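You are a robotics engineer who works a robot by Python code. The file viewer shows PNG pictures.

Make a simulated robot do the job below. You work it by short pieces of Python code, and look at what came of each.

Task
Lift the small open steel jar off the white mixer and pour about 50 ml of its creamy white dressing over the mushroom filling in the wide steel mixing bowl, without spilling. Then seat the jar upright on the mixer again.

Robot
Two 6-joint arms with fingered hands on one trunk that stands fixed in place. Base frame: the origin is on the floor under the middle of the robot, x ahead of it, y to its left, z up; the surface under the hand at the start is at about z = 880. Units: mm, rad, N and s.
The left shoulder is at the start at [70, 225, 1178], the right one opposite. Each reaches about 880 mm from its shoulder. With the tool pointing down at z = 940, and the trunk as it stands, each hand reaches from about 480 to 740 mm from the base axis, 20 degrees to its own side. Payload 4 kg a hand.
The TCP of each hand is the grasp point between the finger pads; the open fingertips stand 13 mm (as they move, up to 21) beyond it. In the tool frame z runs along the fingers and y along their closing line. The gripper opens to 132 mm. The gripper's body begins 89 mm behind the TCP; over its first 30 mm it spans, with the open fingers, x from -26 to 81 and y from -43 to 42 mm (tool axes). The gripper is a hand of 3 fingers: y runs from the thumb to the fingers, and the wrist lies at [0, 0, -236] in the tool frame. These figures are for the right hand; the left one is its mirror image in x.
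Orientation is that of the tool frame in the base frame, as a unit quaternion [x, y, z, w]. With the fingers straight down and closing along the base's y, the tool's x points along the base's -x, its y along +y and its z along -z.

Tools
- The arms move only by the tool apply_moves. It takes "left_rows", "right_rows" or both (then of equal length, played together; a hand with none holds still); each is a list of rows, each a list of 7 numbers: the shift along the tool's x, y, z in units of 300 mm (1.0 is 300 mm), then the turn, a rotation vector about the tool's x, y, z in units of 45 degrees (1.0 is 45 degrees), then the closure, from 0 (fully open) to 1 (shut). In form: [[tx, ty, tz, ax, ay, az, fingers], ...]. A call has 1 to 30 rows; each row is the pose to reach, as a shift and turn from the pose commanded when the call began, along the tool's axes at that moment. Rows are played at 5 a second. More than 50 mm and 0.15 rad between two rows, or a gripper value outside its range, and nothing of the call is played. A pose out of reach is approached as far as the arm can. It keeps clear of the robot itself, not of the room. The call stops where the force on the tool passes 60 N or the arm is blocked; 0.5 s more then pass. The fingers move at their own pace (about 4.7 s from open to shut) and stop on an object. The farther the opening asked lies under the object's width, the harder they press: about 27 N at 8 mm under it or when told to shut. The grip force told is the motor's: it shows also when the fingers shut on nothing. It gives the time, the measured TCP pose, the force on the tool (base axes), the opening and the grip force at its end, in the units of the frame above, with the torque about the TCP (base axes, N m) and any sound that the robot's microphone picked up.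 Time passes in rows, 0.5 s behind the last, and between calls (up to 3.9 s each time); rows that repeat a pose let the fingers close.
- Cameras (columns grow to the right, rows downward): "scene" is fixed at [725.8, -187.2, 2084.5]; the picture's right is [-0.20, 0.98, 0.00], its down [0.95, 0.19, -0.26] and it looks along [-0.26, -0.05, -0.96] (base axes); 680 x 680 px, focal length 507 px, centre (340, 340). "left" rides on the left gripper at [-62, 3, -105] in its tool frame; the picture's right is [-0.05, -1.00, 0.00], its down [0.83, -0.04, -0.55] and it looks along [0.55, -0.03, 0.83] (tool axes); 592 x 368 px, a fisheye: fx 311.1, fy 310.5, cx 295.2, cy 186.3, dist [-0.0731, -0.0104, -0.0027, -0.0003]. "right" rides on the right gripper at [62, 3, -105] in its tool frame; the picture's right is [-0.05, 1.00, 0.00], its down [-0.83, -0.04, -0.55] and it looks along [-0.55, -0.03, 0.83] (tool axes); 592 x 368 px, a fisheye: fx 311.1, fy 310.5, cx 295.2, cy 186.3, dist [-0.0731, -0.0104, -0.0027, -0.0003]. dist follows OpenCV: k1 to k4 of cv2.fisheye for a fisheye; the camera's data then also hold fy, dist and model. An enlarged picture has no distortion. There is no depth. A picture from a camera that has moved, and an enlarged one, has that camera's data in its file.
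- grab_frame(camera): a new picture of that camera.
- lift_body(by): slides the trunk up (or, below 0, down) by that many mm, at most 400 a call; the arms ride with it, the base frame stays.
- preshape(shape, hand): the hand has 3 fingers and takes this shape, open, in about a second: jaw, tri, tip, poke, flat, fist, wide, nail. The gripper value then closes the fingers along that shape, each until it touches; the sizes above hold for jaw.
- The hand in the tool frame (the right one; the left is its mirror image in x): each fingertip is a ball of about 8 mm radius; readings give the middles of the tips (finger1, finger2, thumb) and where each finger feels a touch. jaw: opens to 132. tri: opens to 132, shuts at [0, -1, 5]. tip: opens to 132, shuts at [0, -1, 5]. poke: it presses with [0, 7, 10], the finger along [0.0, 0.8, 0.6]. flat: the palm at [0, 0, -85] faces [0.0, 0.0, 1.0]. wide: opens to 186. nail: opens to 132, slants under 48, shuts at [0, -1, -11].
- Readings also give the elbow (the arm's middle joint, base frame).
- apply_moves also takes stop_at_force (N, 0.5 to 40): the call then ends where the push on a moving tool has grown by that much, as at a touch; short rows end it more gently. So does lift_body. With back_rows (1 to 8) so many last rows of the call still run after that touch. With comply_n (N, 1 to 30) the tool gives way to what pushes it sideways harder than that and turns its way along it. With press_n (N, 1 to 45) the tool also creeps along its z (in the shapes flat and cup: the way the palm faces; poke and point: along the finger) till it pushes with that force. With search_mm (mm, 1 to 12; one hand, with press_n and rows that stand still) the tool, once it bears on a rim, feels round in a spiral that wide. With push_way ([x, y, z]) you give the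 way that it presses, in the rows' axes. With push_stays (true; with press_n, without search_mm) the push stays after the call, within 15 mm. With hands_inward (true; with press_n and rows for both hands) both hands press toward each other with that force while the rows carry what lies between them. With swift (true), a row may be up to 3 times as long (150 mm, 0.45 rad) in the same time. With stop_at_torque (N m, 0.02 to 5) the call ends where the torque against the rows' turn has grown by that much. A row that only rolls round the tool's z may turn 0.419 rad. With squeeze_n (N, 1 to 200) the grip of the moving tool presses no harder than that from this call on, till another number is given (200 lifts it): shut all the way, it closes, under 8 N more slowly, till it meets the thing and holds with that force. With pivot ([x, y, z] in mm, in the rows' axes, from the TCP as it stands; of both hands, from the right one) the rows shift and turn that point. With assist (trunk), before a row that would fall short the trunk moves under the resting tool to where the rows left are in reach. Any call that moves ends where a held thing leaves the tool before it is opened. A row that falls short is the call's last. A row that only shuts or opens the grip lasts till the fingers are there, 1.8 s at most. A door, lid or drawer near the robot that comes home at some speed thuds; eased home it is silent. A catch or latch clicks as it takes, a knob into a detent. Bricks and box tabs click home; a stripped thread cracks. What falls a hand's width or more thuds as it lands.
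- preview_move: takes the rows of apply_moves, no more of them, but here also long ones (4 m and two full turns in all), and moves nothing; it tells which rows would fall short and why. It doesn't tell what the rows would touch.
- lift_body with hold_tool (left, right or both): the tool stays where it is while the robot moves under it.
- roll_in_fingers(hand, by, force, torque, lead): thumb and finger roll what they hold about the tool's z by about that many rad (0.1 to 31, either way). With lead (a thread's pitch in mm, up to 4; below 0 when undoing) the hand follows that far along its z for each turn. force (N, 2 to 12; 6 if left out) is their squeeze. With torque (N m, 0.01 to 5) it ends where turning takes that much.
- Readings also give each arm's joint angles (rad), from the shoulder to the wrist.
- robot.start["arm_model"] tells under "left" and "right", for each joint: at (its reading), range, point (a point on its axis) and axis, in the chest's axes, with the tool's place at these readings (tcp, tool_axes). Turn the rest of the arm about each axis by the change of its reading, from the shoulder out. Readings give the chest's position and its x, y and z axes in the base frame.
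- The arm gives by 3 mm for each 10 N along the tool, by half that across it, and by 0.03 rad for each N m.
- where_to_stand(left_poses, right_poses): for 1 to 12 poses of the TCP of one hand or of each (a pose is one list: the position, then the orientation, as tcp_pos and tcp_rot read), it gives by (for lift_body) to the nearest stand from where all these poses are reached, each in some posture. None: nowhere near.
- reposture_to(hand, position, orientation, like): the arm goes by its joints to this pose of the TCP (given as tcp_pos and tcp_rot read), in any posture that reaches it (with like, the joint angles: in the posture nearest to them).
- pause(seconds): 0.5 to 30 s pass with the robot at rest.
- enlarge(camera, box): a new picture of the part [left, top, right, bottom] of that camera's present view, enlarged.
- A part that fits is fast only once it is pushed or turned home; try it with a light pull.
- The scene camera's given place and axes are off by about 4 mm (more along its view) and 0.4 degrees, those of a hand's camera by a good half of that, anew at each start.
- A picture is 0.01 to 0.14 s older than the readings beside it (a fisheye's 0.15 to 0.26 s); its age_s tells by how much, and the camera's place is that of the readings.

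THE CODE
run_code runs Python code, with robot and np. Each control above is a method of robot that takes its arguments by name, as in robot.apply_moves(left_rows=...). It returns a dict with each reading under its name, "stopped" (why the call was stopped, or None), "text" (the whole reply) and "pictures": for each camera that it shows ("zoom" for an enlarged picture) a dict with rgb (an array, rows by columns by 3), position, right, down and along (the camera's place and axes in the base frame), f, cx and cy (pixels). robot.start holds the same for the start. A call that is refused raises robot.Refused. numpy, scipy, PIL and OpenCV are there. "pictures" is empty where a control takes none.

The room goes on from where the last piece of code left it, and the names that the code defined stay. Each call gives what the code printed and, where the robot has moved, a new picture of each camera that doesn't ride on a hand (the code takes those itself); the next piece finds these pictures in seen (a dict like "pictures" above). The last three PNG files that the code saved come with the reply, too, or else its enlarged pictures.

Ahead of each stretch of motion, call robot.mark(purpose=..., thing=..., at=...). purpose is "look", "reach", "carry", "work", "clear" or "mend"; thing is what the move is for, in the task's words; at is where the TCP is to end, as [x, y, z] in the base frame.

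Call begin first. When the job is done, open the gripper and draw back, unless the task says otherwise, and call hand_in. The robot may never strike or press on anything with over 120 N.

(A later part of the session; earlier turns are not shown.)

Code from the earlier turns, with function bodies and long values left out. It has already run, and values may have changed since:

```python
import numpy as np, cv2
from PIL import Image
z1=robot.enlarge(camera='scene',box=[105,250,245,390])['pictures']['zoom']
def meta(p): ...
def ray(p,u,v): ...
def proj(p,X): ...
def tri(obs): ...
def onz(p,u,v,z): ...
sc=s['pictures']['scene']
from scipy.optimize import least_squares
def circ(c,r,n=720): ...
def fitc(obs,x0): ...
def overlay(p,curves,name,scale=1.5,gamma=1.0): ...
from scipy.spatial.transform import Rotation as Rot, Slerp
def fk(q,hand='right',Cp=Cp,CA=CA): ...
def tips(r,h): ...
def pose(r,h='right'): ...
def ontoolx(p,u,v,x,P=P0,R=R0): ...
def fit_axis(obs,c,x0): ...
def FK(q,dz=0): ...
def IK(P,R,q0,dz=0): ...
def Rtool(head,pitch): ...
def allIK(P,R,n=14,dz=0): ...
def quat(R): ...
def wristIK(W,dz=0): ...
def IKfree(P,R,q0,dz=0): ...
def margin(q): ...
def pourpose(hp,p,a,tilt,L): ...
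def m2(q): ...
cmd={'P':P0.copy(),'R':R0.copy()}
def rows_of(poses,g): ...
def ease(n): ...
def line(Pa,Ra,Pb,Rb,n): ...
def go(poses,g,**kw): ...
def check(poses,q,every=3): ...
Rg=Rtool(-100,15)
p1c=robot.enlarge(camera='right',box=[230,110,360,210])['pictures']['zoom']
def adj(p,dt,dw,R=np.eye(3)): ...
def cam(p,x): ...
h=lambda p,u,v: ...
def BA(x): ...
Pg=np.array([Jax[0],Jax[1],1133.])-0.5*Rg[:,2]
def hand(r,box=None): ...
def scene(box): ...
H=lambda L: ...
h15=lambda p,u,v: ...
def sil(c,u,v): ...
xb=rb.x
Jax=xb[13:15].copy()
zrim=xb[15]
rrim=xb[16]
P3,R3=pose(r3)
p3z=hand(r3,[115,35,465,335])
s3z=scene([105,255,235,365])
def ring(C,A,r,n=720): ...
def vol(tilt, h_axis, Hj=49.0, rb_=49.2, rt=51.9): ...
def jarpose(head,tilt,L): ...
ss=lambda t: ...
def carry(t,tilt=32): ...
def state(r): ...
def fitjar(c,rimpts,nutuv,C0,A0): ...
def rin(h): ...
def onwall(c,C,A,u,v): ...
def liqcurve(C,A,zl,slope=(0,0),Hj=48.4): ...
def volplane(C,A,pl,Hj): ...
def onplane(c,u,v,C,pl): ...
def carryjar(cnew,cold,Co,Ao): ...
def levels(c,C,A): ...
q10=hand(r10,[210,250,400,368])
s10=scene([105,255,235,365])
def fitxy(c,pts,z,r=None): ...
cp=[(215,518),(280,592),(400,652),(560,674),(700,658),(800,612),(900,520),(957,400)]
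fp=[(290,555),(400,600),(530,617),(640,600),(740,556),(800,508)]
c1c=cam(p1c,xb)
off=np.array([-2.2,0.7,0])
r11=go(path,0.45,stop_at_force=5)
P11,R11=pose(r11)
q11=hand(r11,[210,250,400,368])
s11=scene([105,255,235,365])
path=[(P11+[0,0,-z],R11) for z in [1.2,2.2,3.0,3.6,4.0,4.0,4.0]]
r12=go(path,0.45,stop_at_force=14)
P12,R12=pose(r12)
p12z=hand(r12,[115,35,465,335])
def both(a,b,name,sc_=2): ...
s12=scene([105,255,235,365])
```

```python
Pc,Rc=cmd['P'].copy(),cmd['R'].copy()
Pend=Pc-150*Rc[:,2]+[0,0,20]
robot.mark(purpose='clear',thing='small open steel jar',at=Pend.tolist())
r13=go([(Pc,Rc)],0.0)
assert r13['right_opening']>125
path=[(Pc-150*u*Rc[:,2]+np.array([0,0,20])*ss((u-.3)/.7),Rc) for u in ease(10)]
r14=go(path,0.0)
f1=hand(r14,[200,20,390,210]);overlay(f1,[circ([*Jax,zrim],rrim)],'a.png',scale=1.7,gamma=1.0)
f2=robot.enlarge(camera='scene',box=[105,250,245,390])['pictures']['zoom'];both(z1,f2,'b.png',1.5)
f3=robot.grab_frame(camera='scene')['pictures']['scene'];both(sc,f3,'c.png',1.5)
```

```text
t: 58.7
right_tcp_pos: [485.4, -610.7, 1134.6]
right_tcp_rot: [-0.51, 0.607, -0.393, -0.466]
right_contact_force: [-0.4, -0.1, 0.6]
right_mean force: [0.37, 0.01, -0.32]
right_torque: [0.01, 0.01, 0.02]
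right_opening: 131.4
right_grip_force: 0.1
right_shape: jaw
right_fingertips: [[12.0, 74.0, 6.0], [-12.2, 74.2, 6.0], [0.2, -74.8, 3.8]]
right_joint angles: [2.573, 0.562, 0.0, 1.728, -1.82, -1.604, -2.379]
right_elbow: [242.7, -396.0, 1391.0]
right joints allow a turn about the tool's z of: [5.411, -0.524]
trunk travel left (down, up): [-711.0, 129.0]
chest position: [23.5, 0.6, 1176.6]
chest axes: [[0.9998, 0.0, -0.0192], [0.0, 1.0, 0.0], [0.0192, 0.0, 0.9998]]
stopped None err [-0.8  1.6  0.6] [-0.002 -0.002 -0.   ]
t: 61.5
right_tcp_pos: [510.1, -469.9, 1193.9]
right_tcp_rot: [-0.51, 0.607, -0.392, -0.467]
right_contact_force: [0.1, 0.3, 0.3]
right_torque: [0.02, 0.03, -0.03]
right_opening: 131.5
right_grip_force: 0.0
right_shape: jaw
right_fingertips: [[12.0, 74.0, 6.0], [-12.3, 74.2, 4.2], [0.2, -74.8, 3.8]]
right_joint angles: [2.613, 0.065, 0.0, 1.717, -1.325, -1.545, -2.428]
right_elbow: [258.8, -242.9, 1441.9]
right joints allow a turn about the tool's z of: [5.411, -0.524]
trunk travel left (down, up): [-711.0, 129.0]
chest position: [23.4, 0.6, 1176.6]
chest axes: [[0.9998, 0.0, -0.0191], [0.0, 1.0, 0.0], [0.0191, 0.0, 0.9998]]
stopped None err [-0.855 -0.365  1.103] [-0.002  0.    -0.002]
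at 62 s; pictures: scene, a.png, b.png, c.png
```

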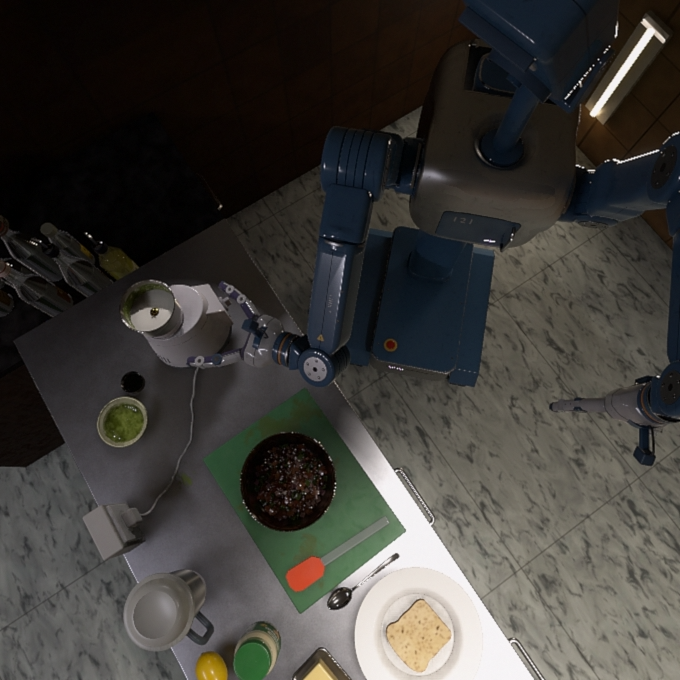

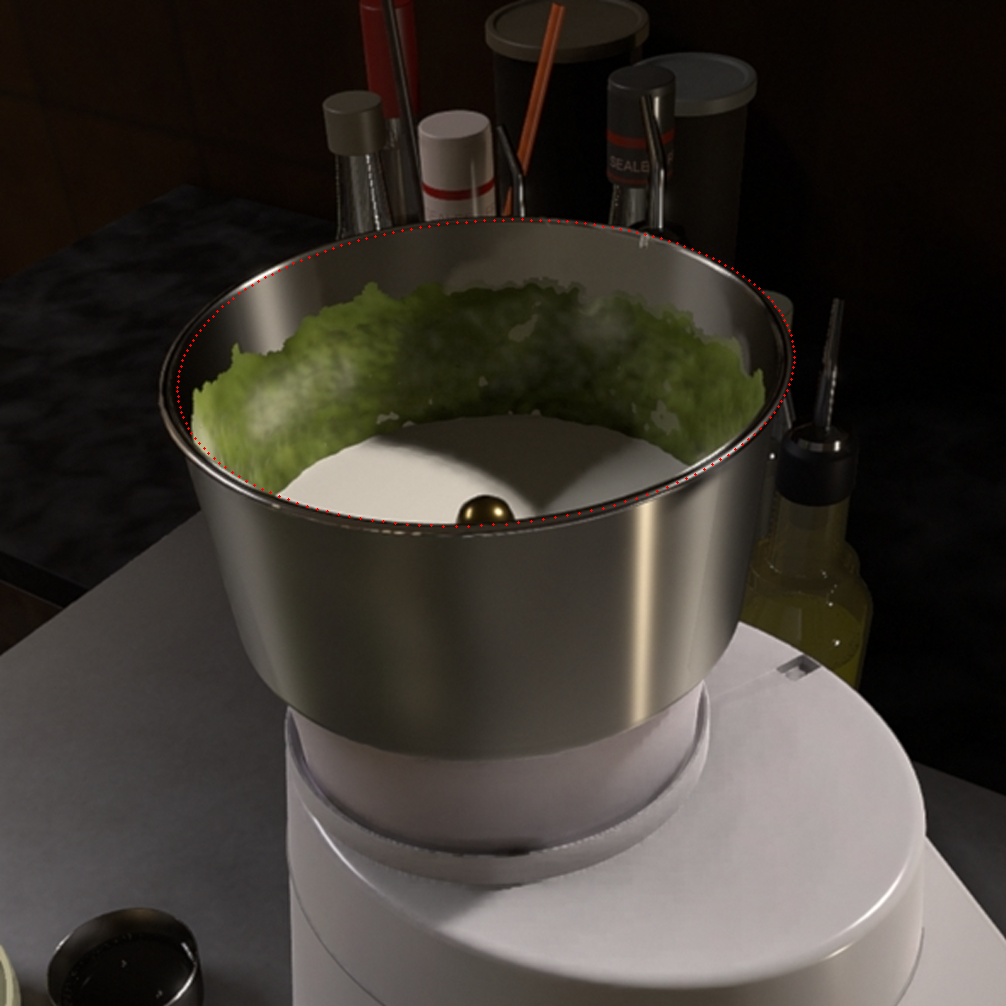

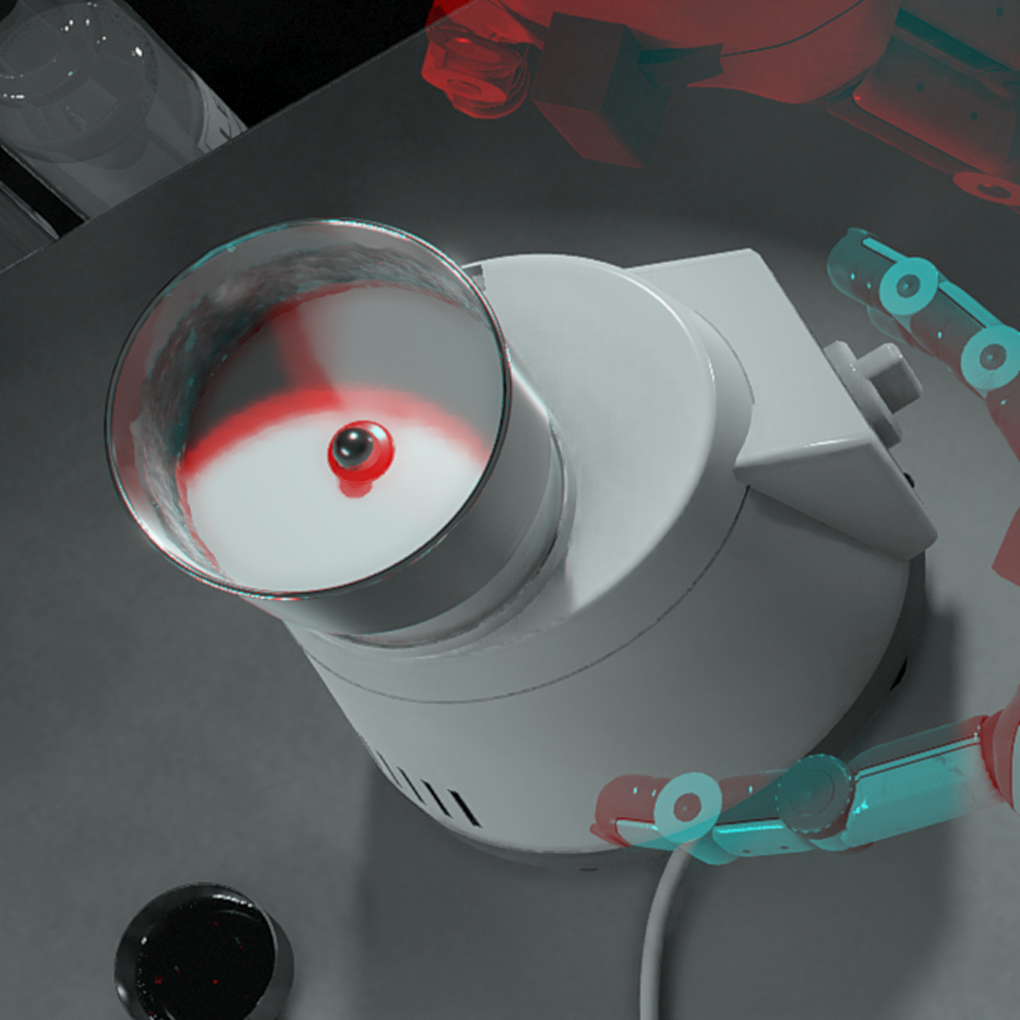

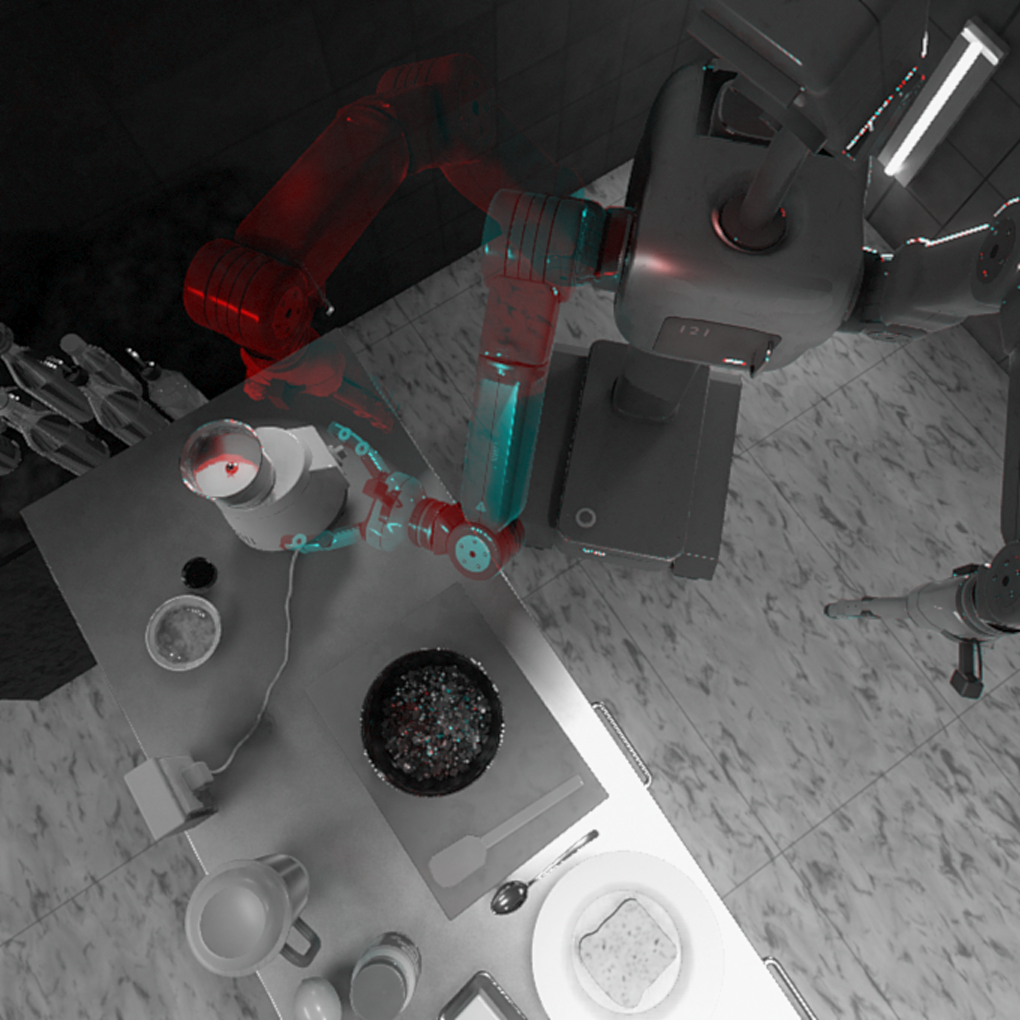

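Request:
hand_in()

```text
Handed in.
```

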